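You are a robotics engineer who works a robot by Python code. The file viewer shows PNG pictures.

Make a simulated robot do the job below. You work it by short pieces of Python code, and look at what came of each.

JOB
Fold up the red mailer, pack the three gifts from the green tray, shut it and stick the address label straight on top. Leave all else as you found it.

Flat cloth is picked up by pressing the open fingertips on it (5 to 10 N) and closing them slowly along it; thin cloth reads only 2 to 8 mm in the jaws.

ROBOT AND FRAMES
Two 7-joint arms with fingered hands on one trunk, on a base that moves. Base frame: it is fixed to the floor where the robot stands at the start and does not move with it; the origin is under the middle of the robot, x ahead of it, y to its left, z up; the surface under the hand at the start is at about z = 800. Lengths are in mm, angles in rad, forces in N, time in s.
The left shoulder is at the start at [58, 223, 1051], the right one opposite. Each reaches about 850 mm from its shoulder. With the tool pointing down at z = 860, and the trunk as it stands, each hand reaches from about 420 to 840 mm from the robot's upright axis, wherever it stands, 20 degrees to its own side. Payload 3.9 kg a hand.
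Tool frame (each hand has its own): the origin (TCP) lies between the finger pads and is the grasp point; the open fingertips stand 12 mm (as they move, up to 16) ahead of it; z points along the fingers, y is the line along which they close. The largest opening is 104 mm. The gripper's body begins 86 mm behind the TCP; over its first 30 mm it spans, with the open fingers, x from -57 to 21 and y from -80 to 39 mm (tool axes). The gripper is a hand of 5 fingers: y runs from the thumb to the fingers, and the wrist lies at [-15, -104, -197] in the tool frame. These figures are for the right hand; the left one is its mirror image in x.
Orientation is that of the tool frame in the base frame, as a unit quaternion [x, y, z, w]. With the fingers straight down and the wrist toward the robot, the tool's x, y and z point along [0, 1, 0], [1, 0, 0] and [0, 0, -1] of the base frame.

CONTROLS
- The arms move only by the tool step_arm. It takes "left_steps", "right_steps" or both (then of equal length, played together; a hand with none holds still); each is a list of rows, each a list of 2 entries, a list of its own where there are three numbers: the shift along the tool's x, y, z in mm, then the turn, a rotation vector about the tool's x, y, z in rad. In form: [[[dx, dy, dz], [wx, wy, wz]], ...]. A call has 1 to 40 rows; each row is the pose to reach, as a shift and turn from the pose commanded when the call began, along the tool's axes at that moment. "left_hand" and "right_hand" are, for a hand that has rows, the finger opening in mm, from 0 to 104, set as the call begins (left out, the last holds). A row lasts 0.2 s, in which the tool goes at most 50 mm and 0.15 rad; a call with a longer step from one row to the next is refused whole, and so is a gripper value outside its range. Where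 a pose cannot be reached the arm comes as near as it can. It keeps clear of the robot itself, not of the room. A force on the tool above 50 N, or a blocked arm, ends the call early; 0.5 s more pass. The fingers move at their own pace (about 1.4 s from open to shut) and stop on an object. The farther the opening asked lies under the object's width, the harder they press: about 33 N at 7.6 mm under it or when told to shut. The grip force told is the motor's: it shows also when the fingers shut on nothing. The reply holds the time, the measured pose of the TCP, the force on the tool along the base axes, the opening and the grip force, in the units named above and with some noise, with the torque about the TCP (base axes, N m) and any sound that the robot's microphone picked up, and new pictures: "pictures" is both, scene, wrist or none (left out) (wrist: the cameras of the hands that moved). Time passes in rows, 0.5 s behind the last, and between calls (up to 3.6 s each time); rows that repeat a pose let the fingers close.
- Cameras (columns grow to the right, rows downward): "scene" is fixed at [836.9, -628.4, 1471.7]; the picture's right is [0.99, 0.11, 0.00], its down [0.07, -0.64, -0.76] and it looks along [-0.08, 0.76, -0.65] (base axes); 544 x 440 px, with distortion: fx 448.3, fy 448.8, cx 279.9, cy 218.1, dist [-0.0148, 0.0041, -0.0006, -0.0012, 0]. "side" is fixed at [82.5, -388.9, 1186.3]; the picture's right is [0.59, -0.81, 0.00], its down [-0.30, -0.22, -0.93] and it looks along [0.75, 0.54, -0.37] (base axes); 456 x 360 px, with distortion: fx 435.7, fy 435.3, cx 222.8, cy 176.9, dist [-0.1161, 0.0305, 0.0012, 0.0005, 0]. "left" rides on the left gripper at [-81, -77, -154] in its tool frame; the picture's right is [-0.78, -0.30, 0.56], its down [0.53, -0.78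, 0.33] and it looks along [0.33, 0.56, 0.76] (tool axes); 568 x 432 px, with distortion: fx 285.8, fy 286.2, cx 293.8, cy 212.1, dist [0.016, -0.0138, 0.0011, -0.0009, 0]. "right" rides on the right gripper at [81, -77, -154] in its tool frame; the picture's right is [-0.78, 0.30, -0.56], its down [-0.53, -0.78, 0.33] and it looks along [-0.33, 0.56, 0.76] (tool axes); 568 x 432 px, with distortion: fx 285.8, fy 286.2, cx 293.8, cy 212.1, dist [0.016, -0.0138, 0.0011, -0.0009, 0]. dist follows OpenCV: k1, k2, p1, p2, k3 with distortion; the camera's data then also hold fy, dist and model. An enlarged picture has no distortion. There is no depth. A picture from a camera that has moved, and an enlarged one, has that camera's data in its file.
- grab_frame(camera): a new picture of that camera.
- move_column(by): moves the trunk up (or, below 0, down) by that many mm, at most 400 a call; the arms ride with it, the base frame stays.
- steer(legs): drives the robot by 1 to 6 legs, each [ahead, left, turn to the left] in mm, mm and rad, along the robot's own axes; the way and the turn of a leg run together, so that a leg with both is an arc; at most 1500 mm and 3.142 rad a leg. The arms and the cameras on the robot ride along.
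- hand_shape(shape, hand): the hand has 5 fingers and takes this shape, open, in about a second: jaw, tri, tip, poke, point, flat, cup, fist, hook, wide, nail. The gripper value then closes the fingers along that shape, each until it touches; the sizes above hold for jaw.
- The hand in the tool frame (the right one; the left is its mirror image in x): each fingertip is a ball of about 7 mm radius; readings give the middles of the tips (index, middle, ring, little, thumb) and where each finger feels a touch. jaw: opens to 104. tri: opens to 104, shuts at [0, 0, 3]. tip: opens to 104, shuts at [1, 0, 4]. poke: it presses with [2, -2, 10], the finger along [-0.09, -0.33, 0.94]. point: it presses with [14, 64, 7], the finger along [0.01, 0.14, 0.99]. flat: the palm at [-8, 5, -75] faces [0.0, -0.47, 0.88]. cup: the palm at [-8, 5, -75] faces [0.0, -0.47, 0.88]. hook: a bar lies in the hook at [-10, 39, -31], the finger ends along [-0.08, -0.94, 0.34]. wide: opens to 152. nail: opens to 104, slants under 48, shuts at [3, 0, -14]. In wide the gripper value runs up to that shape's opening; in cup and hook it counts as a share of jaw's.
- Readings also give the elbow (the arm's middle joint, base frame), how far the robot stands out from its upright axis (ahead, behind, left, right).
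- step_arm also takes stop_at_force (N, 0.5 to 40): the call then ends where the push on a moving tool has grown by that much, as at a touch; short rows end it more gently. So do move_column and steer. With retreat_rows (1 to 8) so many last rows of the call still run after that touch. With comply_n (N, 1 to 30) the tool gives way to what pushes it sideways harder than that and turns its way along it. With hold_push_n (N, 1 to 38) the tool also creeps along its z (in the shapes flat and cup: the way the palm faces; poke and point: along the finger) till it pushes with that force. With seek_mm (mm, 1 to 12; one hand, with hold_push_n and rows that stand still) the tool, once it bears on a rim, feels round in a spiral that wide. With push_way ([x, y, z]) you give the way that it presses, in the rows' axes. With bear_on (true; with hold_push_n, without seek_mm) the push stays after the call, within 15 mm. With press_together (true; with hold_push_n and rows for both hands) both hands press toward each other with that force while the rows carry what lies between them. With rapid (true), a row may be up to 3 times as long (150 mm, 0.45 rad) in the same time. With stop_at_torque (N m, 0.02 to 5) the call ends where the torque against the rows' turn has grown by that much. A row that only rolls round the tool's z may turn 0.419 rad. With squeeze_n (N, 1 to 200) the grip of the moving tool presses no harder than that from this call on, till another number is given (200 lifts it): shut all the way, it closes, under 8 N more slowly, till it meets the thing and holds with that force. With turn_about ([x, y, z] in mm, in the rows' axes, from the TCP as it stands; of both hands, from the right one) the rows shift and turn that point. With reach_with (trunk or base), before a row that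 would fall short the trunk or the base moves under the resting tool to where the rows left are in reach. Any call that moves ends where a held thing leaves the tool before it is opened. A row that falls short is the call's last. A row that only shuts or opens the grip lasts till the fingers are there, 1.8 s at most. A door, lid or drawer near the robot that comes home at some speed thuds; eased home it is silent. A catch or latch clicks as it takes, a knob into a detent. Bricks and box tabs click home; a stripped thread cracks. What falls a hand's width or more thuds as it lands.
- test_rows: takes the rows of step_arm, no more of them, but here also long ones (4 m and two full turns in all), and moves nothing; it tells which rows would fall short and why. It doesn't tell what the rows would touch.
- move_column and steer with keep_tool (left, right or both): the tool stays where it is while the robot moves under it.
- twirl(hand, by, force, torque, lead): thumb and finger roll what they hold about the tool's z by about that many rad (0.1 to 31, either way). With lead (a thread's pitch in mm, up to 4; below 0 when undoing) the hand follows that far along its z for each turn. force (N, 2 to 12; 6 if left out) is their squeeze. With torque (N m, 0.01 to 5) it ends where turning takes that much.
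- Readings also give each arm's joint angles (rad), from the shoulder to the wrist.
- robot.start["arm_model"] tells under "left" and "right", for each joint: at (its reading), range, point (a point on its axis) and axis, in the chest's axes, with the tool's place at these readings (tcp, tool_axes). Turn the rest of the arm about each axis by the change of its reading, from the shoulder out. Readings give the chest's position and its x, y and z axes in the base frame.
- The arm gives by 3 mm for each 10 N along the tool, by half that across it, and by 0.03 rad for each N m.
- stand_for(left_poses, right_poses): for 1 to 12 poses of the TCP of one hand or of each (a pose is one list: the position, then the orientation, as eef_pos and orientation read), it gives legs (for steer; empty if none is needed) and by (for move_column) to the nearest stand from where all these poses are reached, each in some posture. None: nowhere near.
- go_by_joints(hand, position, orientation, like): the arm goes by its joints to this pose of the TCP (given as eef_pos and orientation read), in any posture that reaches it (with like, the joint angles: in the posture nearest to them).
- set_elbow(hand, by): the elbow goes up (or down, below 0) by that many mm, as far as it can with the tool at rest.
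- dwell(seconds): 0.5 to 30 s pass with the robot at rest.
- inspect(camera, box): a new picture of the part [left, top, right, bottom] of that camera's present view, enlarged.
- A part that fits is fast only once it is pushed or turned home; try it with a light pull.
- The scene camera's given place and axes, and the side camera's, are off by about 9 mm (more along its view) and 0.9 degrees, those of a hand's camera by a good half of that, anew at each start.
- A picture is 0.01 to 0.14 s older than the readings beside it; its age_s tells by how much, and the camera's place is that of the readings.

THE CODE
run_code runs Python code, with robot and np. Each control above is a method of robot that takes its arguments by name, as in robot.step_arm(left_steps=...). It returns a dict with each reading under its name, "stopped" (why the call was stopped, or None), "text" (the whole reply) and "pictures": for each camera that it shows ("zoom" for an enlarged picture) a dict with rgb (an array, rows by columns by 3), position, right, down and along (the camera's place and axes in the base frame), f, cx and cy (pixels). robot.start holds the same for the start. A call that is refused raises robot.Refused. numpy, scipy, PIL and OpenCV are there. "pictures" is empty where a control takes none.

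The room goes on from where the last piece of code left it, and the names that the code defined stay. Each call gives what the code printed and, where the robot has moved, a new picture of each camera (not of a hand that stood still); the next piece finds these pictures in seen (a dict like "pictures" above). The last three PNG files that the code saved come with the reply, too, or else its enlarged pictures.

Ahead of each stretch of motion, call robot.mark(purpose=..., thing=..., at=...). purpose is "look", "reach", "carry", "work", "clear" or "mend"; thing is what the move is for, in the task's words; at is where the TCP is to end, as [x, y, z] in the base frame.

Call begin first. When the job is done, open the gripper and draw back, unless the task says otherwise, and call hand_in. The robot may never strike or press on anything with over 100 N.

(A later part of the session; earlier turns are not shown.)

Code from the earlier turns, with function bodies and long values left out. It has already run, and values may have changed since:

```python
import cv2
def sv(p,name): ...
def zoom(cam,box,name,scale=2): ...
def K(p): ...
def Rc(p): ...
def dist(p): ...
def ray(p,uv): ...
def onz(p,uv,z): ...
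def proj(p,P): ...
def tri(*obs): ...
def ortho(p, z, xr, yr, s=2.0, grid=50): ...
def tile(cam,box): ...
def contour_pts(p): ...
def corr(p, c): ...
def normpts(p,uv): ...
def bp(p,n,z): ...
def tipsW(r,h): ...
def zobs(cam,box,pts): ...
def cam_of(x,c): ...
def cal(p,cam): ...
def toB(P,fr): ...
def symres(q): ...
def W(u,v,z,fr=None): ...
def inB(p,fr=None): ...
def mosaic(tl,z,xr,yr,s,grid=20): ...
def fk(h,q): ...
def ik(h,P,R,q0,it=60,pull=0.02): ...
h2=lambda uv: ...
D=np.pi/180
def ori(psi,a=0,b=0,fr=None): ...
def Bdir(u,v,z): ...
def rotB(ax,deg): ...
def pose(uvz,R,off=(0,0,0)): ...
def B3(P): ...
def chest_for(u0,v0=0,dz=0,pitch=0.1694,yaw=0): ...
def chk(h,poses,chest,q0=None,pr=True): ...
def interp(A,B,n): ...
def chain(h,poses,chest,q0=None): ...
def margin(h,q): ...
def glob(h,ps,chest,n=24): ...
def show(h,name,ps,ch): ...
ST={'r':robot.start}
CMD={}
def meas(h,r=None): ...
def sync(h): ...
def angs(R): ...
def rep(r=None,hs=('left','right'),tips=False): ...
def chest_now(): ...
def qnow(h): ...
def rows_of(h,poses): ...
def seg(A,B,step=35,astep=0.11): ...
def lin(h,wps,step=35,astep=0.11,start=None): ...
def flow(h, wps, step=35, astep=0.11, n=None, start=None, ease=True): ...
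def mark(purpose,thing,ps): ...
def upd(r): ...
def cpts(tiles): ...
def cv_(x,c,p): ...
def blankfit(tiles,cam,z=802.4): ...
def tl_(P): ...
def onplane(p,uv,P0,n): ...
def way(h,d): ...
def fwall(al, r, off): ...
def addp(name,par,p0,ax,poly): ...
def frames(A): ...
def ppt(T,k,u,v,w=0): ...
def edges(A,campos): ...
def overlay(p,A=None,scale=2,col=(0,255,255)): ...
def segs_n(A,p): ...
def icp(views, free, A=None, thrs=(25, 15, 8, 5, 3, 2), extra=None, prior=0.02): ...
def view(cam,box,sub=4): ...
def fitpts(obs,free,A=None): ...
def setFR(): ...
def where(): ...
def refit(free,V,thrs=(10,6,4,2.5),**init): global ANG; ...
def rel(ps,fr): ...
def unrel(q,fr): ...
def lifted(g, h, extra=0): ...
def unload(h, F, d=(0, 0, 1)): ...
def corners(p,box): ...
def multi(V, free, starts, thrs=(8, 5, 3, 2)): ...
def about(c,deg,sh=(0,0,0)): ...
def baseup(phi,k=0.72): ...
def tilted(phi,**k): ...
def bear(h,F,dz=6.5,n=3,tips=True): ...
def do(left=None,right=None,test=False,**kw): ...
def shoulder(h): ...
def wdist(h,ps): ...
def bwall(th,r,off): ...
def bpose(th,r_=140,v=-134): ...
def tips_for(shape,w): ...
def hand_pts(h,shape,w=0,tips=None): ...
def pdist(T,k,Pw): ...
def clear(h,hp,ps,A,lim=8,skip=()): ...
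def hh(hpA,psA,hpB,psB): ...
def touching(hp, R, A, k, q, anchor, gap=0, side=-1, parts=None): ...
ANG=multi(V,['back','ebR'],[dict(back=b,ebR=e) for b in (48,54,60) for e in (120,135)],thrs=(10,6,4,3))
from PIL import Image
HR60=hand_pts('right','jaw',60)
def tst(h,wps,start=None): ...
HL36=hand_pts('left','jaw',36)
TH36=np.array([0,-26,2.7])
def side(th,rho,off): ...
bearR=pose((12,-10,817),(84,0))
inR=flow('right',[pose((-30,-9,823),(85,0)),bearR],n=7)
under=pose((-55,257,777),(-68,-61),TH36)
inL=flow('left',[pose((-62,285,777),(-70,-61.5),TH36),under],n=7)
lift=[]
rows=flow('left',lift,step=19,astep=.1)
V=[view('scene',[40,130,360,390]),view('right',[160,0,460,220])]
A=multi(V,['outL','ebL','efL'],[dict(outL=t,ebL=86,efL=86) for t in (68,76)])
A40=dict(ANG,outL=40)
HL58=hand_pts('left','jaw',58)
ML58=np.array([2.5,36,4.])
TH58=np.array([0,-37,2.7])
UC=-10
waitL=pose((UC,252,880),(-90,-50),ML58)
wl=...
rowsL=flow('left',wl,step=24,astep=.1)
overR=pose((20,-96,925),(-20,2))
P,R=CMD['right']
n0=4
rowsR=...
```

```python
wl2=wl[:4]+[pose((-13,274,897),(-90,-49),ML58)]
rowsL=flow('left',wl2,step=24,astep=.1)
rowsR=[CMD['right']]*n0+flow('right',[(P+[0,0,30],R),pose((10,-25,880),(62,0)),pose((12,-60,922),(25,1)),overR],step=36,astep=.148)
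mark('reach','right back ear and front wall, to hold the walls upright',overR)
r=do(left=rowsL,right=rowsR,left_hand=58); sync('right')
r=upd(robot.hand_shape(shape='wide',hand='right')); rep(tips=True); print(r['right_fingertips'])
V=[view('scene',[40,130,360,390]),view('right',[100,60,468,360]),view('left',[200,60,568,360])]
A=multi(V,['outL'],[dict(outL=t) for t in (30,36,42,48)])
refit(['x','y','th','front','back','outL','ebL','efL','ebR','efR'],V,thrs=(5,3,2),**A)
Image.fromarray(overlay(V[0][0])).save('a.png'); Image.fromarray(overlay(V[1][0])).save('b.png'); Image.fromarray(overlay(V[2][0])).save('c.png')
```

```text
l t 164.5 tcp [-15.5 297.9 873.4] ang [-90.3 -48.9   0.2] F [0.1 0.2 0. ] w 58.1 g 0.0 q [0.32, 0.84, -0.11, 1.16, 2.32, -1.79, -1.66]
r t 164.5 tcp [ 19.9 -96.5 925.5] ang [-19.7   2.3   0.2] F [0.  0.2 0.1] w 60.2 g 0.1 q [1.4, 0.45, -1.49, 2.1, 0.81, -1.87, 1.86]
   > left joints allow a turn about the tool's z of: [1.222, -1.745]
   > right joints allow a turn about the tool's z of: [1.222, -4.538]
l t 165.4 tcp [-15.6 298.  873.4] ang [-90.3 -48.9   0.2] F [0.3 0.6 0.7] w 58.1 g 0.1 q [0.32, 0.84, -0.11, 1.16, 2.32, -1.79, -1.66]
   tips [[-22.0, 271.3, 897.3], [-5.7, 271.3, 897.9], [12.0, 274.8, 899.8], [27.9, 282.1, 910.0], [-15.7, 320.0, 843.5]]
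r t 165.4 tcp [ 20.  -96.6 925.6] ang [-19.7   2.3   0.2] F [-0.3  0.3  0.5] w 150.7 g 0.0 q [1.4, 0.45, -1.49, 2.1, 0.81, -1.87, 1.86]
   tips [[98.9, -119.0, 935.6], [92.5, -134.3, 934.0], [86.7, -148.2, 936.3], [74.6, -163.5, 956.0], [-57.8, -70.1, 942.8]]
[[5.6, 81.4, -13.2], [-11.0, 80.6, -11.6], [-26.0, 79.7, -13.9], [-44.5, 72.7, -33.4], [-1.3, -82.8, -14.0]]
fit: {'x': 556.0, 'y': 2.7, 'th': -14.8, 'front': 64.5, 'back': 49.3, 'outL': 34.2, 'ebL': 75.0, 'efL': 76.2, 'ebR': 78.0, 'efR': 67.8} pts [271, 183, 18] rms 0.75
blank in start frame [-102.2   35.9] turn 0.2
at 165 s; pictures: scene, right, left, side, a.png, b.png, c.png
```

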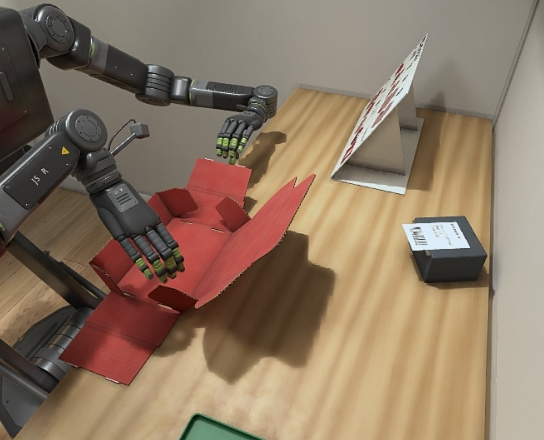

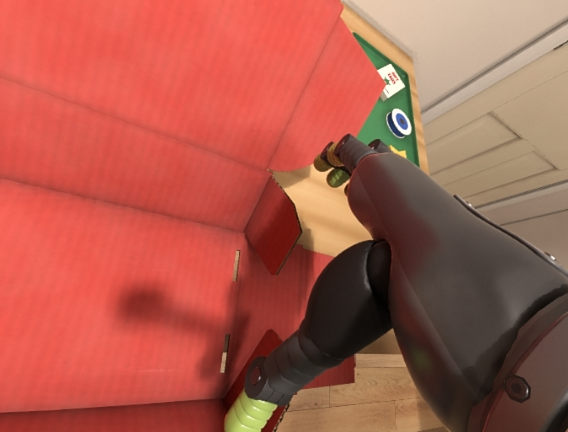

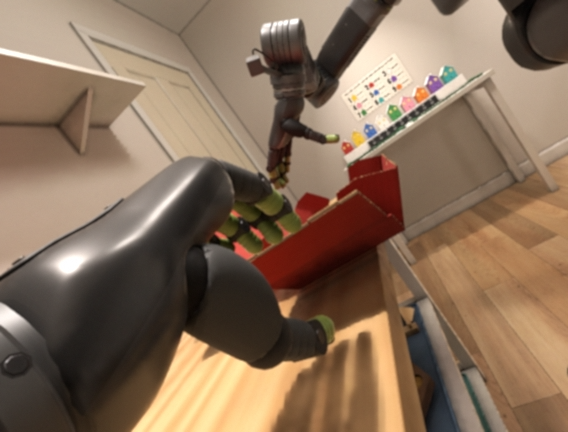

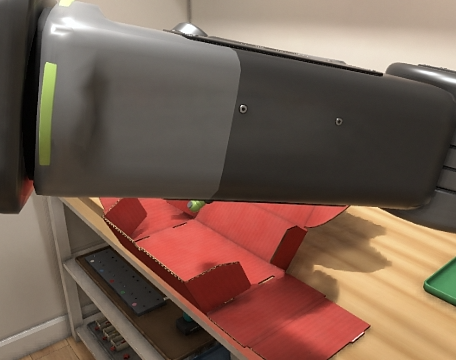

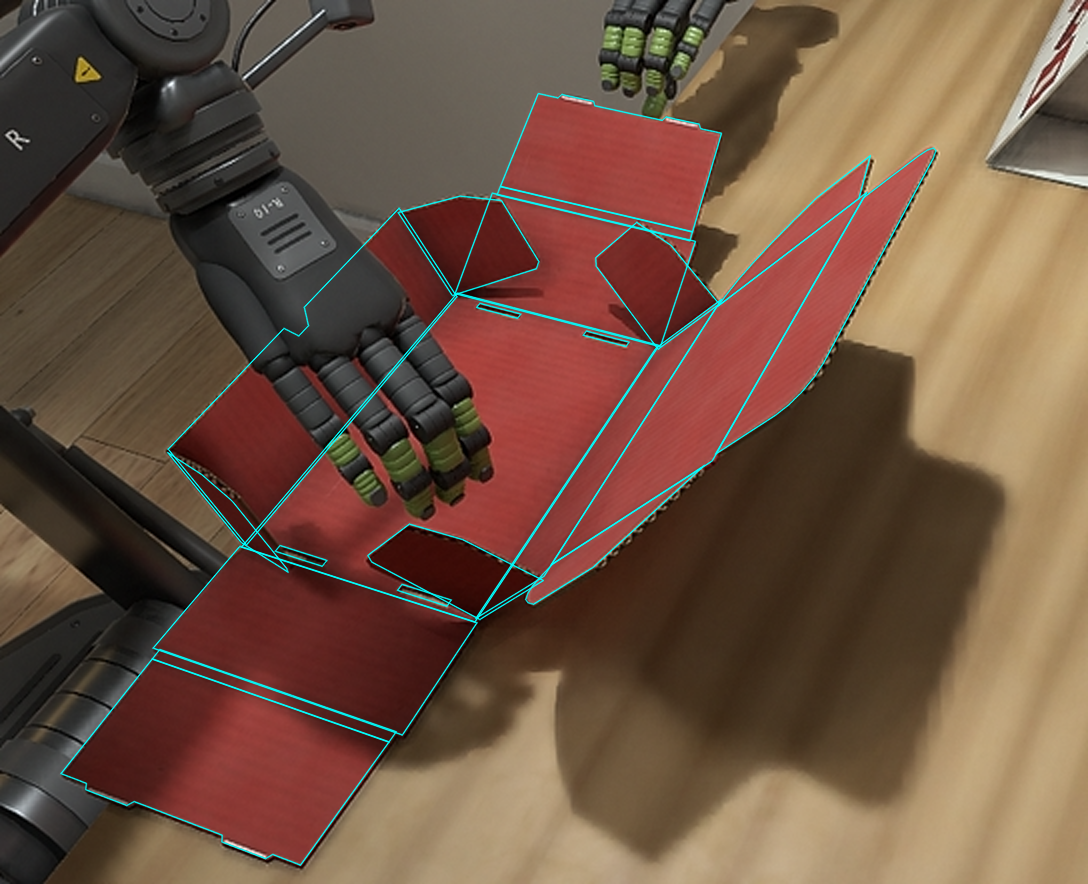

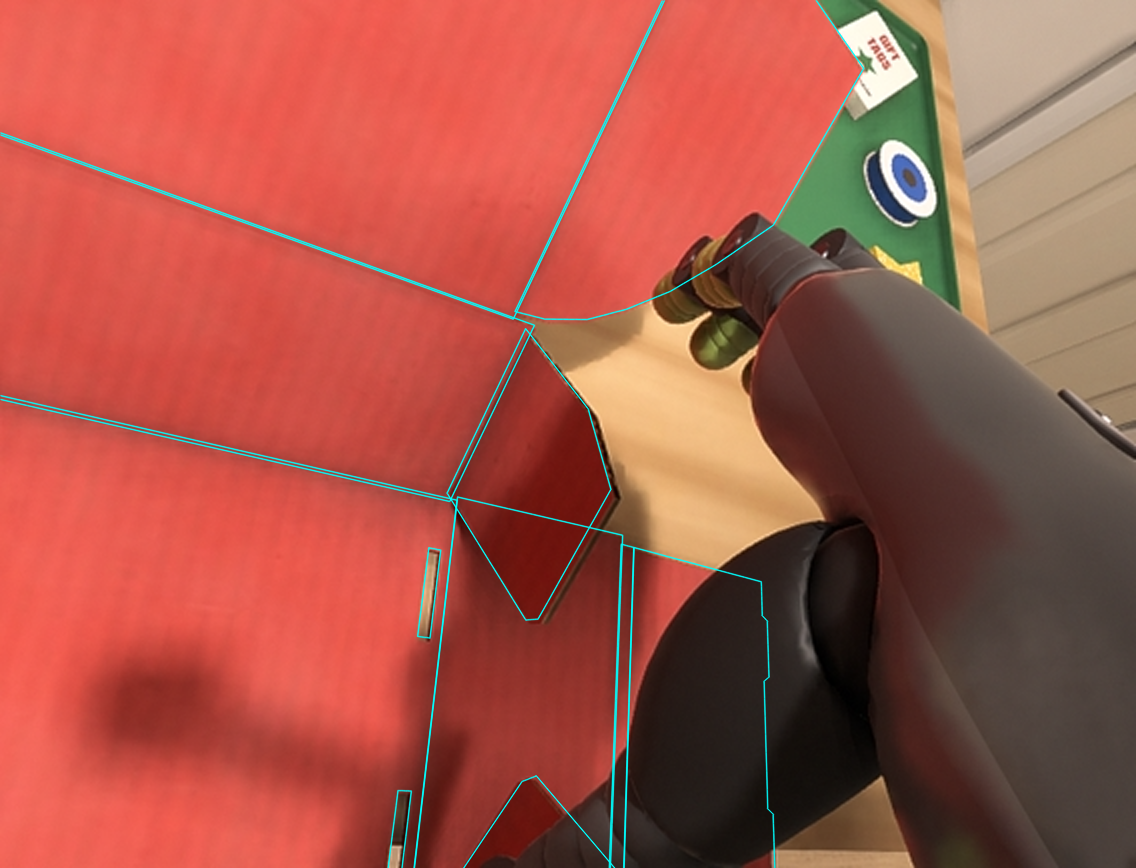

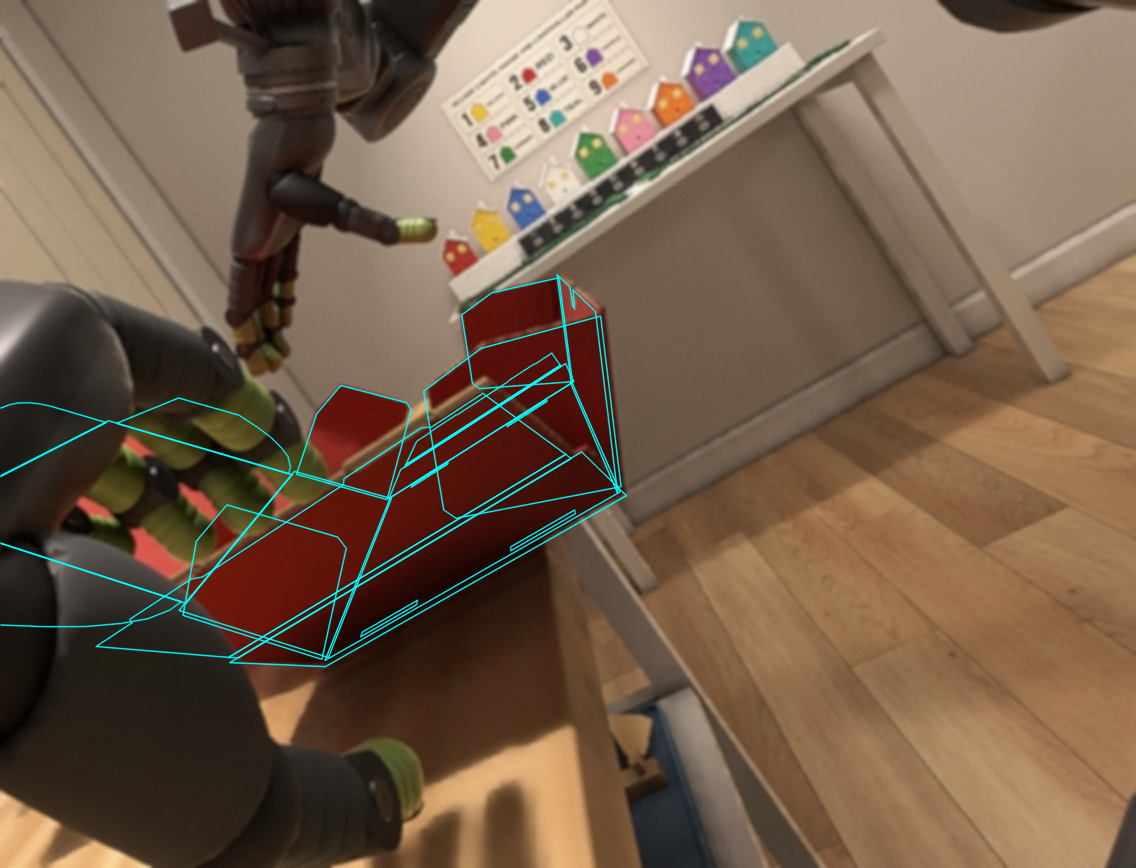

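```python
ANG.update(outL=35.5,efR=72,front=65.3)
TW=np.array(r['right_fingertips'],float); GW=(TW[1]+TW[2])/2; THW=TW[4]
HW=hand_pts('right','wide',tips=TW)
def earpt(al,r=74.8,s=36.3,be=78):
    a=al*D; t=s*np.sin(be*D); return (76.3+r*np.cos(a)-t*np.sin(a),-117.3-s*np.cos(be*D),801.3+r*np.sin(a)+t*np.cos(a))
g0=np.array(earpt(49.3))
on=pose(g0,(-12,3),GW)
rows=flow('right',[pose(g0+[7,0,16],(-14,3),GW),on],step=14)
print(g0,clear('right',HW,on,ANG,lim=12))
arcR=[]
for al,a in [(55,3),(61,3),(67,3),(73,3),(78,3),(83,1),(87,-3),(90,-7),(92,-10)]:
    q=pose(earpt(al),(-12,a),GW); arcR.append(q)
    print(al,np.round(B3(q[0]+q[1].apply(THW)),0),clear('right',HW,q,dict(ANG,back=al),lim=12),wdist('right',q))
do(right=rows+arcR,test=True)
```

```text
[  98.15806827 -124.84719438  881.1623485 ] ['ebR-ring -1(152,-162,out)']
55 [-65. -74. 893.] ['ebR-middle -1(151,-149,in)'] 354
61 [-74. -74. 894.] ['ebR-middle -1(151,-149,in)'] 347
67 [-83. -74. 894.] ['ebR-middle -1(150,-149,in)'] 340
73 [-91. -74. 893.] ['ebR-middle -1(150,-149,in)'] 333
78 [-98. -74. 892.] ['ebR-middle -1(150,-150,in)'] 328
83 [-106.  -74.  884.] ['front-thumb 5(-163,-74,in)', 'ebR-middle -1(150,-150,in)'] 320
87 [-111.  -74.  871.] ['front-thumb -6(-153,-74,out)', 'ebR-middle -1(150,-150,in)'] 313
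90 [-114.  -74.  857.] ['front-thumb -9(-150,-73,out)', 'ebR-middle -1(150,-150,in)'] 310
92 [-115.  -75.  848.] ['front-thumb -9(-150,-73,in)', 'ebR-middle -1(150,-149,in)'] 309
16 rows: every row is in reach
right fingertips at the last pose, as now bent (base frame): [[573.0, -108.0, 876.0], [565.0, -122.0, 873.0], [557.0, -136.0, 876.0], [540.0, -148.0, 893.0], [425.0, -40.0, 847.0]]
at 165 s; pictures: scene, side
```

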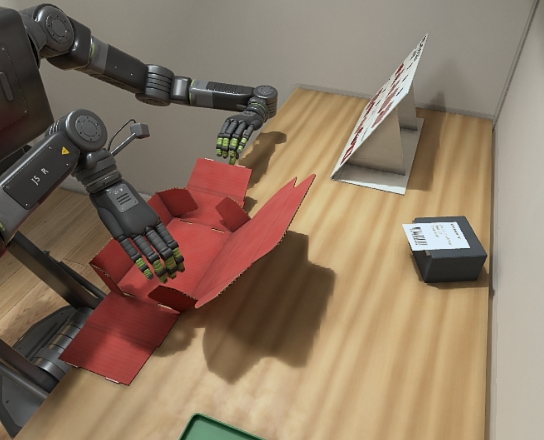

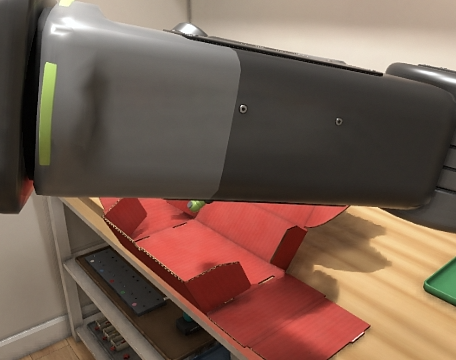

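```python
def toolview(p,h,x0=0,yr=(-110,110),zr=(-130,25),s=4.5):
    P,R=meas(h); ys=np.arange(yr[0],yr[1],1/s); zs=np.arange(zr[0],zr[1],1/s)
    Y,Z=np.meshgrid(ys,zs); Q=P+R.apply(np.c_[np.full(Y.size,x0),Y.ravel(),Z.ravel()])
    uv=proj(p,Q).astype(np.float32).reshape(*Y.shape,2)
    im=cv2.remap(p['rgb'],uv[...,0],uv[...,1],cv2.INTER_CUBIC)
    for y in range(yr[0]//20*20+20,yr[1],20): cv2.line(im,(int((y-yr[0])*s),0),(int((y-yr[0])*s),im.shape[0]),(0,255,255),1); cv2.putText(im,str(y),(int((y-yr[0])*s)+2,12),0,.45,(255,255,0),1)
    for z in range(zr[0]//20*20+20,zr[1],20): cv2.line(im,(0,int((z-zr[0])*s)),(im.shape[1],int((z-zr[0])*s)),(0,255,255),1); cv2.putText(im,str(z),(2,int((z-zr[0])*s)-2),0,.45,(255,255,0),1)
    return im
pz=cal(tile('left',[245,95,365,200]),'left')
Image.fromarray(toolview(pz,'right',2)).save('a.png')
```

```text
at 165 s; pictures: a.png
```

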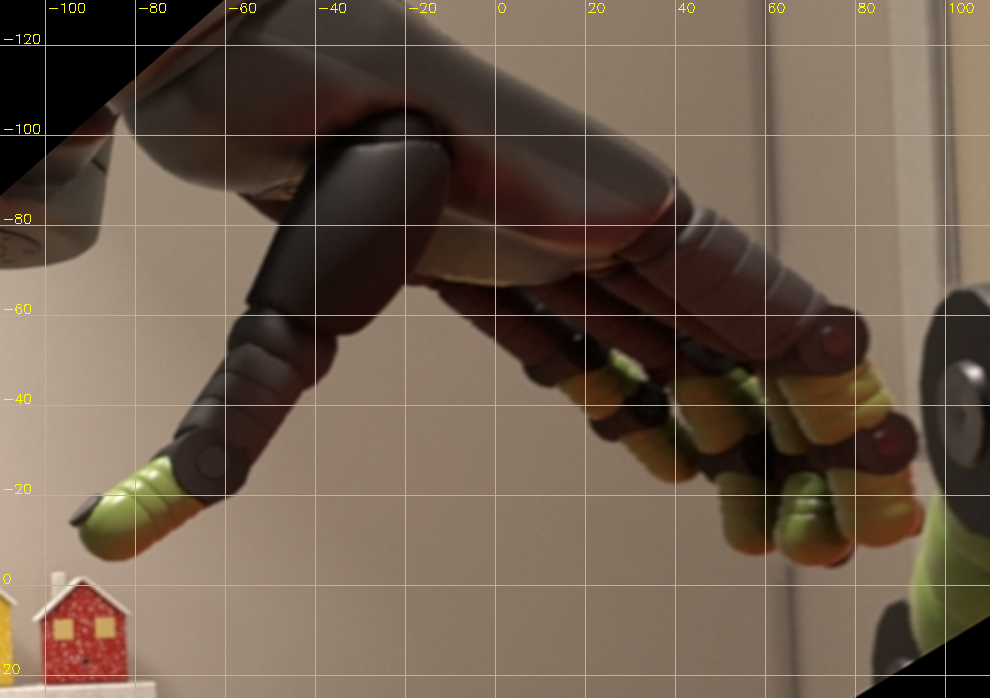

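```python
def earpt(al,r=67.5,s=61.9,be=78):
    a=al*D; t=s*np.sin(be*D); return (76.3+r*np.cos(a)-t*np.sin(a),-117.3-60*np.cos(be*D),801.3+r*np.sin(a)+t*np.cos(a))
g0=np.array(earpt(49.3))
on=pose(g0+[0,0,.8],(-12,3),GW)
rows=flow('right',[pose(g0+[3,-.5,15],(-13,3),GW),on],step=14)
print(g0,clear('right',HW,on,ANG,lim=12))
mark('reach','right back ear, to pull the back wall upright',on)
r=do(right=rows); rep(hs=['right'],tips=True)
pz=zoom('scene',[130,240,230,320],'a.png'); pz2=zoom('right',[240,110,400,240],'b.png')
```

```text
[  74.4136275  -129.77470145  891.95688917] ['ebR-middle -0(144,-176,in)']
r t 167.2 tcp [ -1.2 -96.9 884.1] ang [-12.1   3.   -0.6] F [-0.5  0.1  0.7] w 151.9 g 0.0 q [1.39, 0.48, -1.64, 2.15, 0.74, -1.73, 1.85]
   > right_touch: [-, [-14.9, 87.8, -5.9], -, -, -]
   > right joints allow a turn about the tool's z of: [1.222, -4.538]
r t 167.2 tcp [ -1.2 -96.9 884.1] ang [-12.1   3.   -0.6] F [-0.5  0.1  0.7] w 151.9 g 0.0 q [1.39, 0.48, -1.64, 2.15, 0.74, -1.73, 1.85]
   tips [[80.2, -108.5, 892.9], [79.3, -125.3, 892.8], [75.6, -141.7, 896.6], [67.2, -158.3, 918.9], [-82.1, -79.7, 903.6]]
   > right_touch: [-, [-14.9, 87.8, -5.9], -, -, -]
   > right joints allow a turn about the tool's z of: [1.222, -4.538]
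at 167 s; pictures: scene, right, side, a.png, b.png
```

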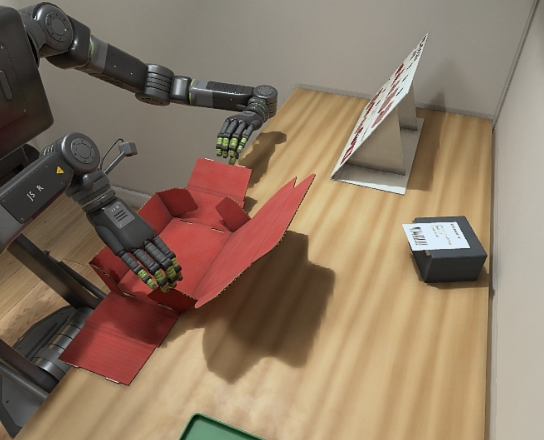

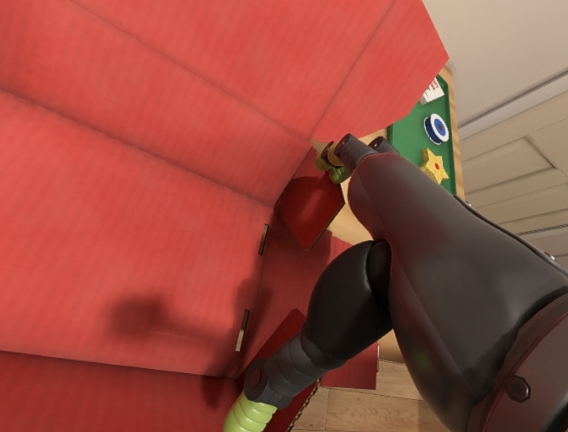

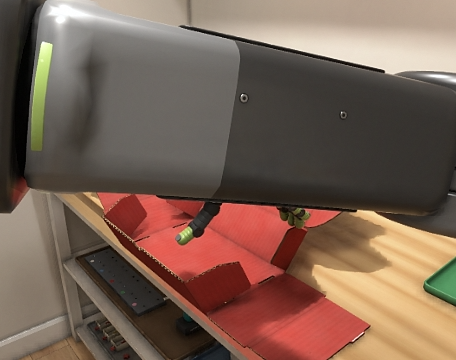

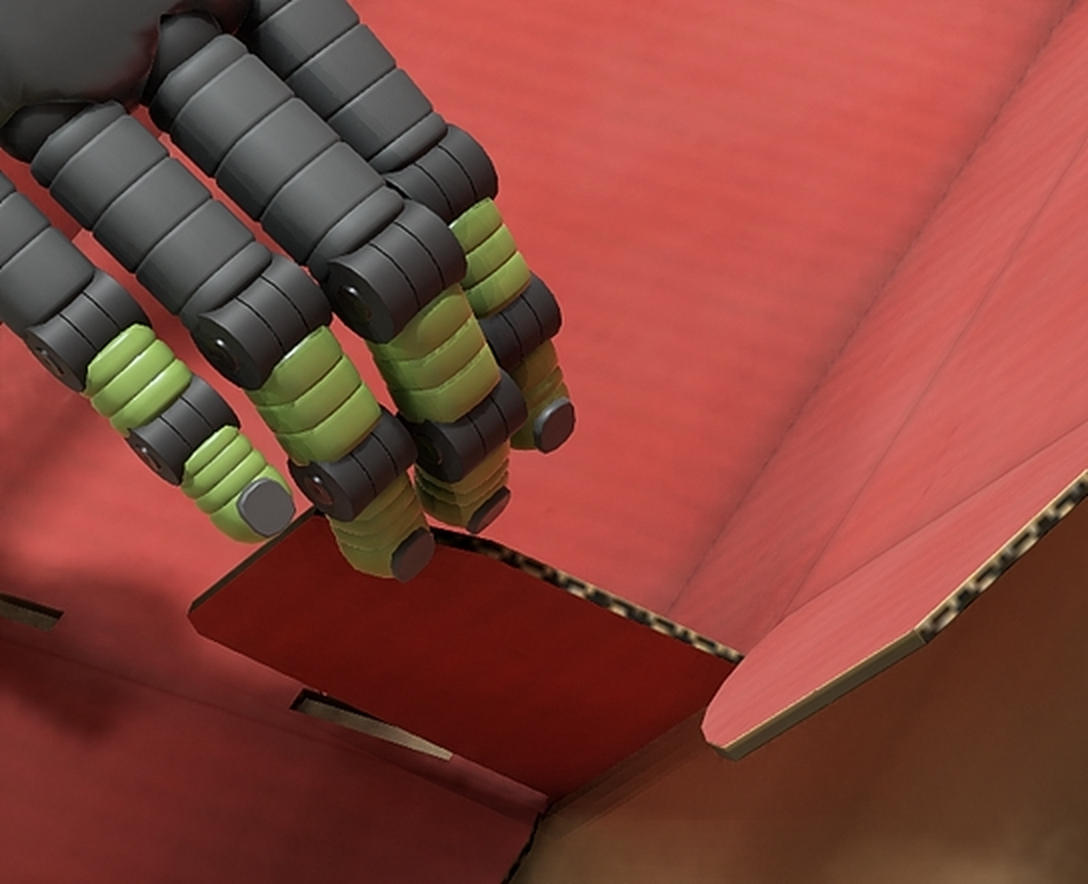

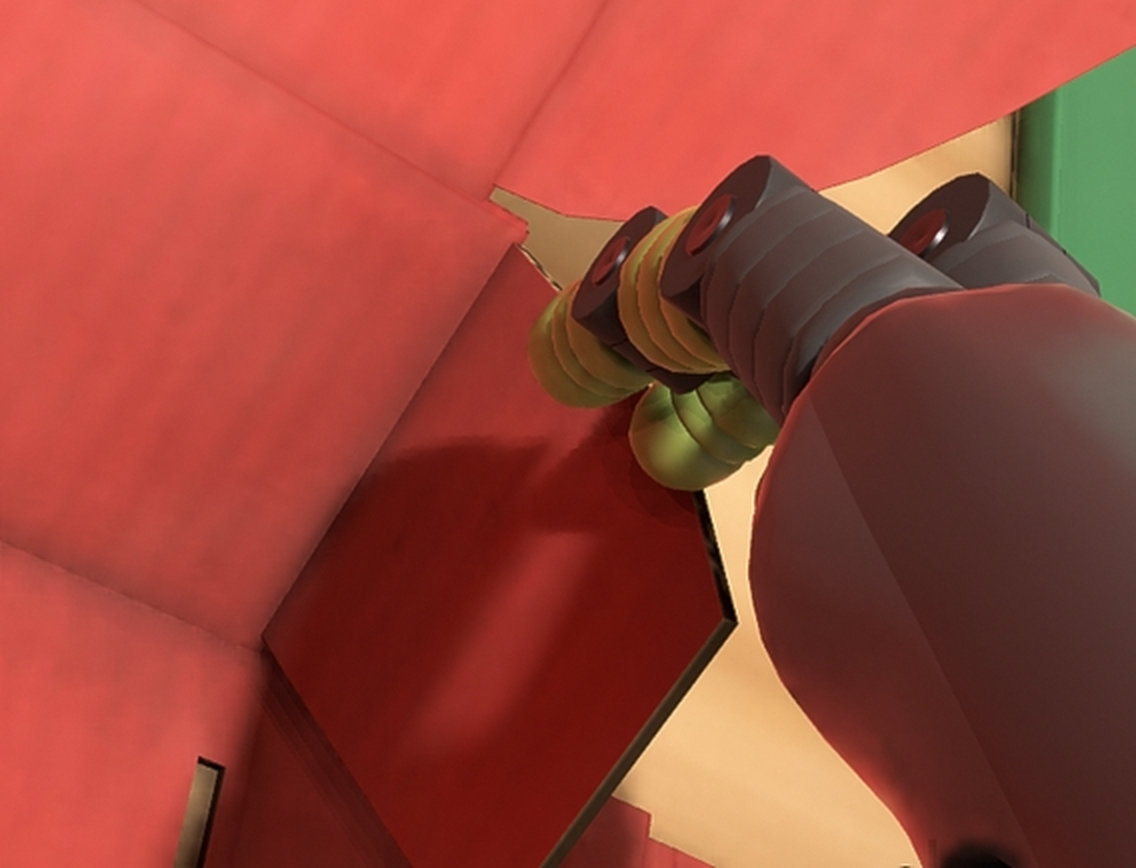

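```python
TW=np.array(ST['r']['right_fingertips'],float); print(TW.tolist()); MW=TW[1]; THW=TW[4]
m0=B3(CMD['right'][0]+CMD['right'][1].apply(MW)); rad=np.hypot(m0[0]-76.3,m0[2]-801.3); an0=np.arctan2(m0[2]-801.3,m0[0]-76.3)/D; print(m0,rad,an0)
arcR=[]
for da,a,dv in [(0,3,0),(2,3,0),(6,3,1),(11,3,2),(17,3,3),(23,3,4),(29,2,4),(34,0,4),(38,-4,4),(41,-9,4),(42.3,-14,4),(42.5,-16,4),(42.5,-16,4)]:
    t=(an0+da)*D; q=pose((76.3+rad*np.cos(t),m0[1]+dv,801.3+rad*np.sin(t)),(-12,a),MW); arcR.append(q)
    print(da,np.round(B3(q[0]+q[1].apply(THW)),0),np.round(B3(q[0]+q[1].apply([2,-63,-27])),0))
mark('work','hold front and back wall upright',arcR[-1])
r=do(right=arcR,hold_push_n=3,push_way=way('right',(0,0,-1)),bear_on=True); rep(hs=['right'],tips=True)
V=[view('scene',[30,90,330,400]),view('right',[100,60,468,400]),view('left',[200,60,568,360])]
A=multi(V,['x','y','th','back','front','outL'],[dict(back=b,front=f) for b in (86,91) for f in (65,72)])
refit(['x','y','th','front','back','lid','outL','ebL','efL','ebR','efR'],V,thrs=(5,3,2),**A)
Image.fromarray(overlay(V[0][0])).save('a.png'); Image.fromarray(overlay(V[1][0])).save('b.png'); Image.fromarray(overlay(V[2][0])).save('c.png')
```

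```text
[[5.6, 81.4, -13.2], [-11.0, 84.1, -13.1], [-27.8, 83.7, -16.7], [-46.0, 77.8, -38.5], [-0.3, -83.7, -15.1]]
[  79.84927047 -123.26252857  892.89968248] 91.66841959793486 87.78103448010566
0 [-82. -78. 904.] [-60. -80. 914.]
2 [-85. -78. 904.] [-64. -80. 915.]
6 [-91. -77. 904.] [-70. -79. 914.]
11 [-99. -76. 903.] [-78. -78. 913.]
17 [-109.  -75.  901.] [-87. -77. 912.]
23 [-118.  -74.  898.] [-96. -76. 909.]
29 [-127.  -74.  891.] [-106.  -76.  902.]
34 [-134.  -74.  881.] [-113.  -76.  893.]
38 [-139.  -74.  866.] [-119.  -76.  879.]
41 [-141.  -74.  848.] [-123.  -76.  863.]
42.3 [-140.  -75.  833.] [-123.  -76.  849.]
42.5 [-139.  -75.  827.] [-122.  -76.  844.]
42.5 [-139.  -75.  827.] [-122.  -76.  844.]
r t 170.1 tcp [-57.2 -94.5 834.3] ang [-12.1 -16.   -0.3] F [-1.1 -0.2  2.5] w 152.0 g 0.0 q [1.24, 0.33, -1.97, 2.28, 0.22, -2.03, 2.15]
   > right_still pressing with: 3
   > right_touch: [-, -, -, -, [-2.8, -40.8, -44.9]]
   > right joints allow a turn about the tool's z of: [0.0, -1.92]
r t 170.1 tcp [-57.2 -94.5 834.3] ang [-12.1 -16.   -0.3] F [-1.1 -0.2  2.5] w 152.0 g 0.0 q [1.24, 0.33, -1.97, 2.28, 0.22, -2.03, 2.15]
   tips [[16.9, -104.6, 869.4], [14.9, -121.6, 869.4], [11.1, -137.5, 873.6], [-4.2, -152.8, 893.0], [-140.0, -77.0, 825.7]]
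   > right_still pressing with: 3
   > right_touch: [-, -, -, -, [-2.8, -40.8, -44.9]]
   > right joints allow a turn about the tool's z of: [0.0, -1.92]
fit: {'x': 558.9, 'y': 2.6, 'th': -14.0, 'front': 62.1, 'back': 87.5, 'lid': -0.1, 'outL': 34.5, 'ebL': 76.0, 'efL': 77.4, 'ebR': 83.1, 'efR': 67.3} pts [187, 172, 78] rms 0.74
blank in start frame [-99.4  36.6] turn 0.9
at 170 s; pictures: scene, right, side, a.png, b.png, c.png
```

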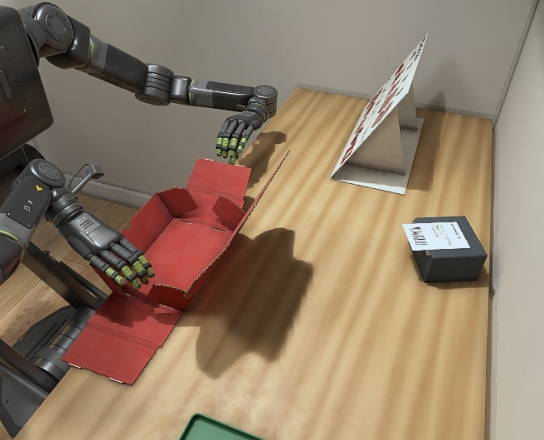

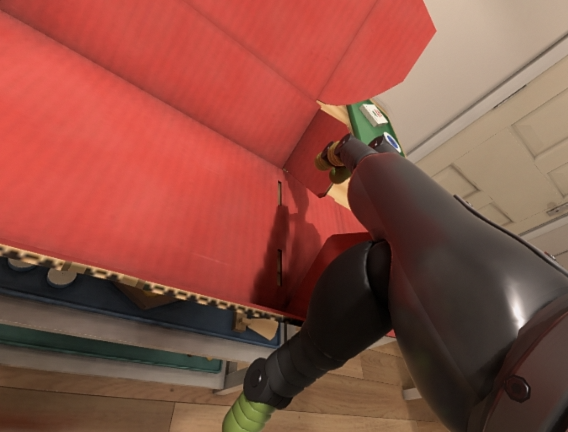

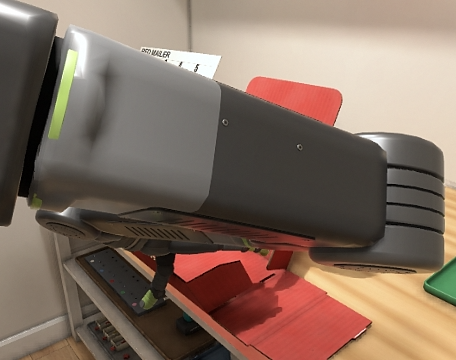

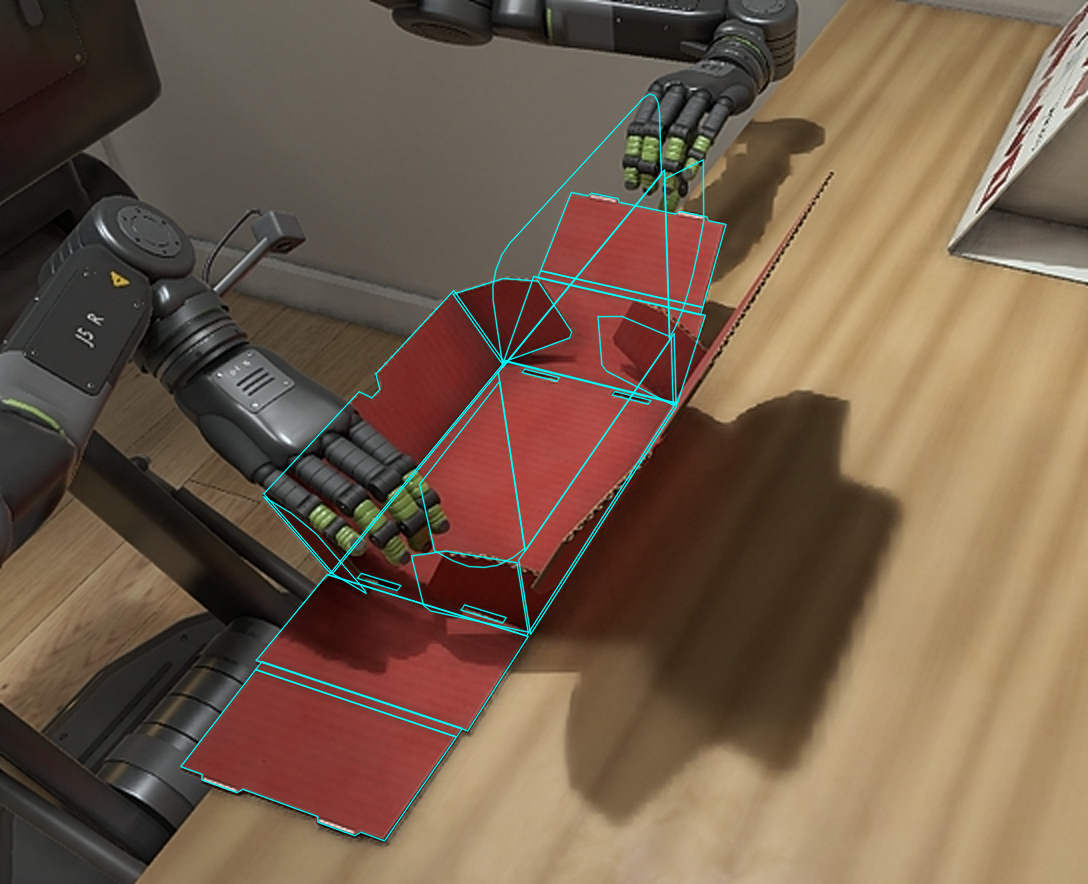

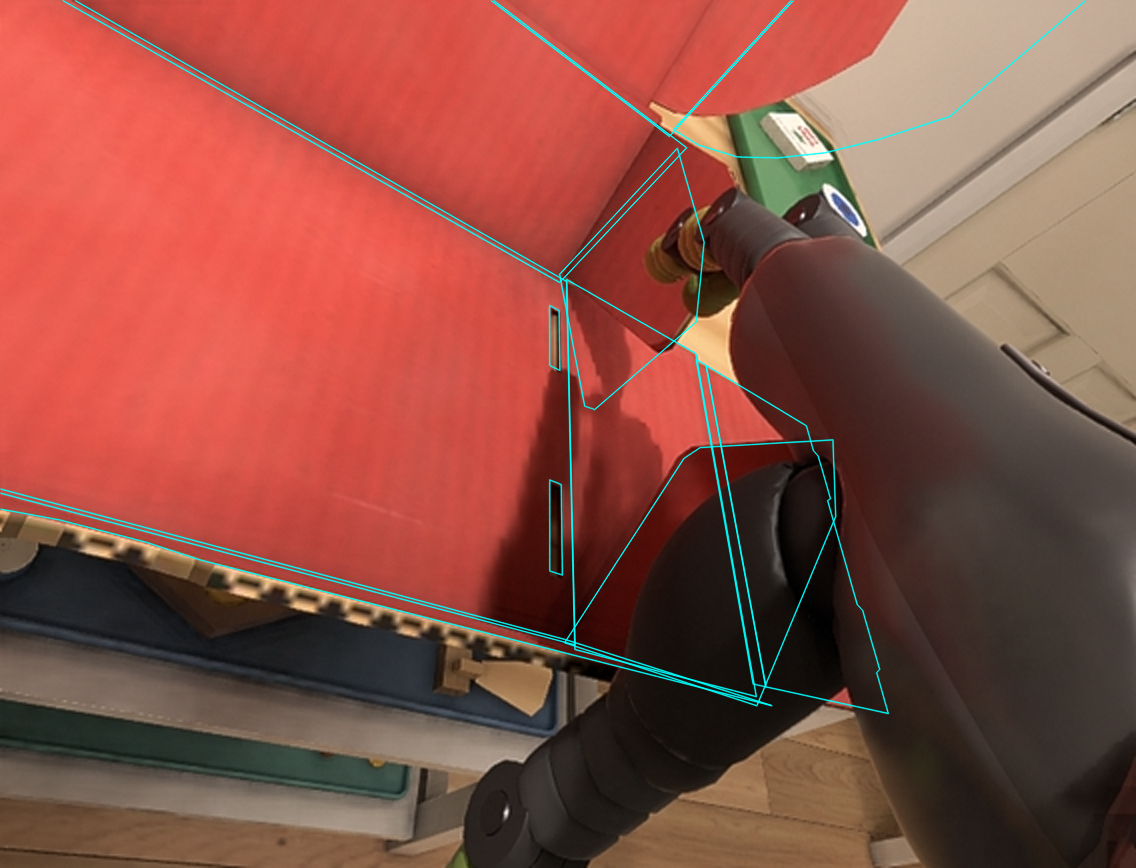

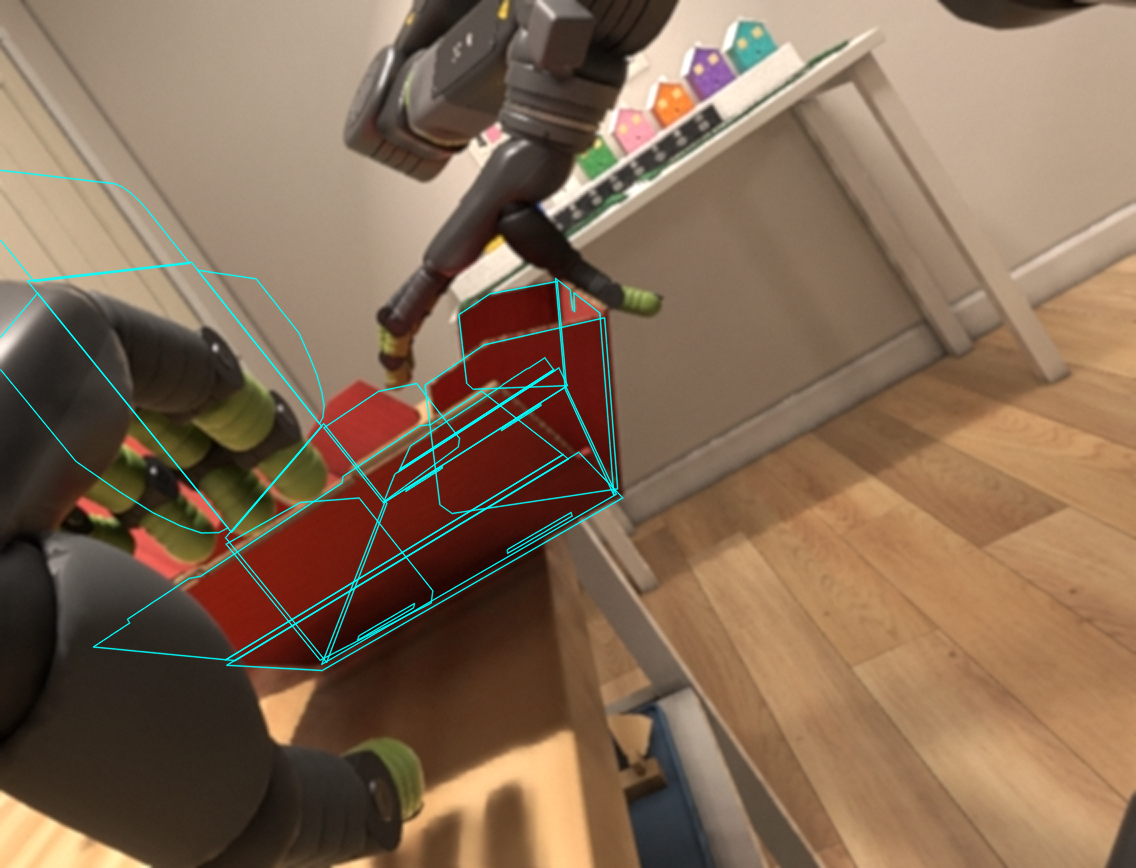

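```python
A=multi(V,['x','y','th','back','front','ebR'],[dict(back=b,ebR=e) for b in (60,65) for e in (72,82)])
refit(['x','y','th','front','back','lid','outL','ebL','efL','ebR','efR'],V,thrs=(5,3,2),**A)
Image.fromarray(overlay(V[0][0])).save('a.png')
from scipy.optimize import minimize
def earP(al,be,r,s):  # d inward from wall hinge, y inward from ear hinge, h up
    a,b=al*D,be*D; t=s*np.sin(b); return np.array([-r*np.cos(a)+t*np.sin(a),-s*np.cos(b),r*np.sin(a)+t*np.cos(a)])
def sim(al0,mu,grav=0,verbose=True):
    al,be=al0,90.5; out=[]
    pts=[(69.7,47.7),(57.4,72.7)]
    def gap(al,be,ph):
        n=np.array([0,np.cos(ph*D),-np.sin(ph*D)]) # underside normal; H1 at y=-3.4,h=75.3
        g=[(earP(al,be,*q)+[0,-1.3*np.sign(np.cos(ph*D)),0]-[0,-3.4,75.3])@n-1.3 for q in pts]; return np.array(g),n
    N=0
    for ph in np.arange(5,126,.5):
        g,n=gap(al,be,ph)
        if g.min()>=0: continue
        for it in range(4):
            i=g.argmin(); P0=earP(al,be,*pts[i]); a0,b0=al,be
            def cost(x):
                E=.5*2.83*(x[0]-68)**2+grav*np.sin(x[0]*D)/D+19*np.sqrt((x[0]-a0)**2+1e-5)+.5*.83*(x[1]-72)**2+6*np.sqrt((x[1]-b0)**2+1e-5)
                dp=earP(x[0],x[1],*pts[i])-P0; dt=dp-(dp@n)*n
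                return E*D+mu*N*np.sqrt(dt@dt+1e-6)+.5*30*(np.minimum(gap(x[0],x[1],ph)[0],0)**2).sum()+50*min(0,x[1]-89.5)**2
            o=minimize(cost,[al,be],method='Nelder-Mead',options=dict(xatol=1e-3,fatol=1e-6,initial_simplex=[[al,be],[al+.3,be],[al,be+.3]]))
            N=.5*N+.5*30*-np.minimum(gap(*o.x,ph)[0],0).sum()
        al,be=o.x
        if ph%10==0: out.append('%d:(%.0f,%.0f,N%.0f)'%(ph,al,be,N))
        if N>150: out.append('JAM %d'%ph); break
    print(al0,mu,' '.join(out))
for al0,gr in ((62,0),(72,0),(62,52),(80,0)):
    for mu in (.25,.35,.5): sim(al0,mu,gr)
```

```text
fit: {'x': 558.6, 'y': 2.7, 'th': -14.0, 'front': 62.2, 'back': 63.3, 'lid': -1.2, 'outL': 34.4, 'ebL': 75.9, 'efL': 77.3, 'ebR': 78.3, 'efR': 67.5} pts [219, 213, 81] rms 0.75
blank in start frame [-99.6  36.6] turn 1.0
62 0.25 10:(62,91,N0) 20:(62,93,N1) 30:(62,95,N1) 40:(63,98,N1) 50:(63,101,N1) 60:(64,106,N2) 70:(66,113,N3) 80:(71,122,N5) 90:(81,134,N8) 100:(85,89,N3) 110:(87,89,N3) 120:(88,89,N4)
62 0.35 10:(62,91,N0) 20:(62,93,N1) 30:(62,95,N1) 40:(63,98,N1) 50:(63,101,N1) 60:(64,106,N2) 70:(66,113,N4) 80:(71,123,N7) 90:(80,136,N13) 100:(97,150,N14) 110:(86,89,N5) 120:(88,89,N6)
62 0.5 10:(62,91,N0) 20:(62,93,N1) 30:(62,95,N1) 40:(63,98,N1) 50:(63,101,N2) 60:(64,106,N3) 70:(66,113,N7) 80:(70,122,N21) 90:(71,125,N135) JAM 91
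72 0.25 20:(72,92,N1) 30:(72,93,N1) 40:(72,95,N1) 50:(72,98,N1) 60:(73,101,N2) 70:(74,106,N3) 80:(78,111,N4) 90:(84,112,N4) 100:(85,89,N3) 110:(87,89,N3) 120:(88,89,N4)
72 0.35 20:(72,92,N1) 30:(72,93,N1) 40:(72,95,N1) 50:(72,98,N1) 60:(73,101,N2) 70:(74,106,N4) 80:(78,111,N6) 90:(83,115,N7) 100:(89,111,N3) 110:(86,89,N5) 120:(88,89,N6)
72 0.5 20:(72,92,N1) 30:(72,93,N1) 40:(72,95,N1) 50:(72,98,N2) 60:(73,101,N3) 70:(75,105,N6) 80:(78,110,N18) 90:(79,112,N83) JAM 96
62 0.25 10:(62,91,N0) 20:(62,93,N1) 30:(62,95,N1) 40:(62,98,N1) 50:(62,102,N1) 60:(62,107,N2) 70:(63,114,N3) 80:(66,126,N5) 90:(75,145,N12) 100:(95,175,N124) JAM 101
62 0.35 10:(62,91,N0) 20:(62,93,N1) 30:(62,95,N1) 40:(62,98,N1) 50:(62,102,N1) 60:(62,107,N2) 70:(63,114,N4) 80:(67,125,N8) 90:(76,143,N17) 100:(97,171,N99) JAM 102
62 0.5 10:(62,91,N1) 20:(62,93,N1) 30:(62,95,N1) 40:(62,98,N1) 50:(62,102,N2) 60:(63,106,N3) 70:(64,113,N7) 80:(67,123,N25) JAM 89
80 0.25 40:(80,91,N1) 50:(80,92,N1) 60:(80,94,N2) 70:(81,96,N3) 80:(82,97,N3) 90:(84,97,N3) 100:(85,89,N3) 110:(87,89,N3) 120:(88,89,N4)
80 0.35 40:(80,91,N1) 50:(80,92,N1) 60:(80,94,N2) 70:(81,95,N3) 80:(82,97,N5) 90:(84,97,N5) 100:(87,95,N3) 110:(86,89,N5) 120:(88,89,N6)
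80 0.5 40:(80,91,N1) 50:(80,92,N2) 60:(80,93,N3) 70:(81,95,N6) 80:(82,96,N14) 90:(82,96,N39) 100:(86,95,N23) 110:(88,92,N2) 120:(87,89,N17)
at 170 s; pictures: a.png
```

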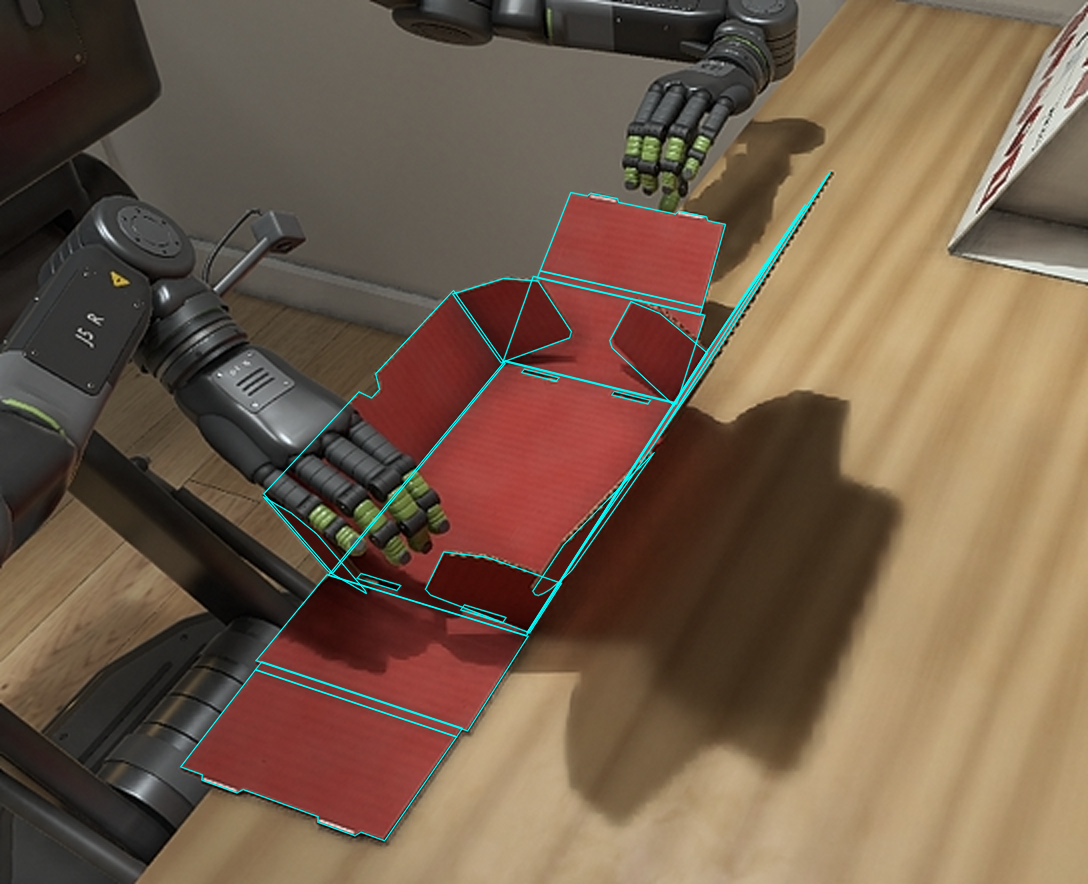

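```python
def hingeRot(ps,which,deg):
    # rigid turn of a hand pose with the back (or front) wall, deg>0 folds further
    c=W(76.3 if which=='back' else -76.3,0,801.3); Rr=rotB((0,-1,0) if which=='back' else (0,1,0),deg)
    return (c+Rr.apply(ps[0]-c),Rr*ps[1])
T=frames(ANG); tipP=B3(ppt(T,'ebR',76.3+43,-117.3-52)); print(tipP)
HR3=hand_pts('right','jaw',3); HR44=hand_pts('right','jaw',44)
for psi,b in ((96,10),(96,2),(90,6),(90,-2)):
    pin=pose(tipP,(psi,0,b),(0,0,3)); end=hingeRot(pin,'back',92-ANG['back'])
    print(psi,b,clear('right',HR44,pin,ANG,lim=16),wdist('right',pin),'|',np.round(B3(end[0]),0),angs(end[1]),clear('right',HR3,end,dict(ANG,back=92,ebR=88),lim=16),wdist('right',end))
```

```text
[  50.14866275 -127.882459    862.49534339]
96 10 ['back-little 9(147,-93,in)', 'lid-little 10(147,-93,in)'] 505 | [  23. -128.  845.] [ 95.3   2.9 -18.6] ['back-little 7(145,-111,in)', 'lid-little 8(149,-110,in)', 'ebR-middle -8(120,-158,in)', 'dustR-little 8(149,-113,in)'] 388
96 2 ['back-little 14(152,-93,in)', 'lid-little 14(151,-93,in)'] 477 | [  23. -128.  845.] [ 95.3   2.9 -26.6] ['back-little 11(150,-112,in)', 'lid-little 11(150,-112,in)', 'ebR-middle -8(122,-158,in)', 'dustR-little 11(150,-115,in)'] 366
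90 6 ['back-little 9(151,-98,in)', 'lid-little 9(151,-98,in)', 'ebR-little 14(151,-130,in)', 'dustR-little 12(151,-101,in)'] 481 | [  23. -128.  845.] [ 90.   -0.  -22.7] ['back-little 8(148,-116,in)', 'lid-little 9(148,-116,in)', 'ebR-index -8(116,-173,out)', 'dustR-little 7(148,-119,in)'] 369
90 -2 ['back-little 14(155,-98,in)', 'lid-little 13(155,-98,in)'] 453 | [  22. -128.  845.] [ 90.   -0.  -30.7] ['back-little 12(153,-116,in)', 'lid-little 13(152,-116,in)', 'ebR-ring -8(135,-145,out)', 'efR-thumbbase 13(-142,-218,in)', 'dustR-little 10(152,-120,in)'] 350
at 170 s; pictures: none, as the robot has not moved
```

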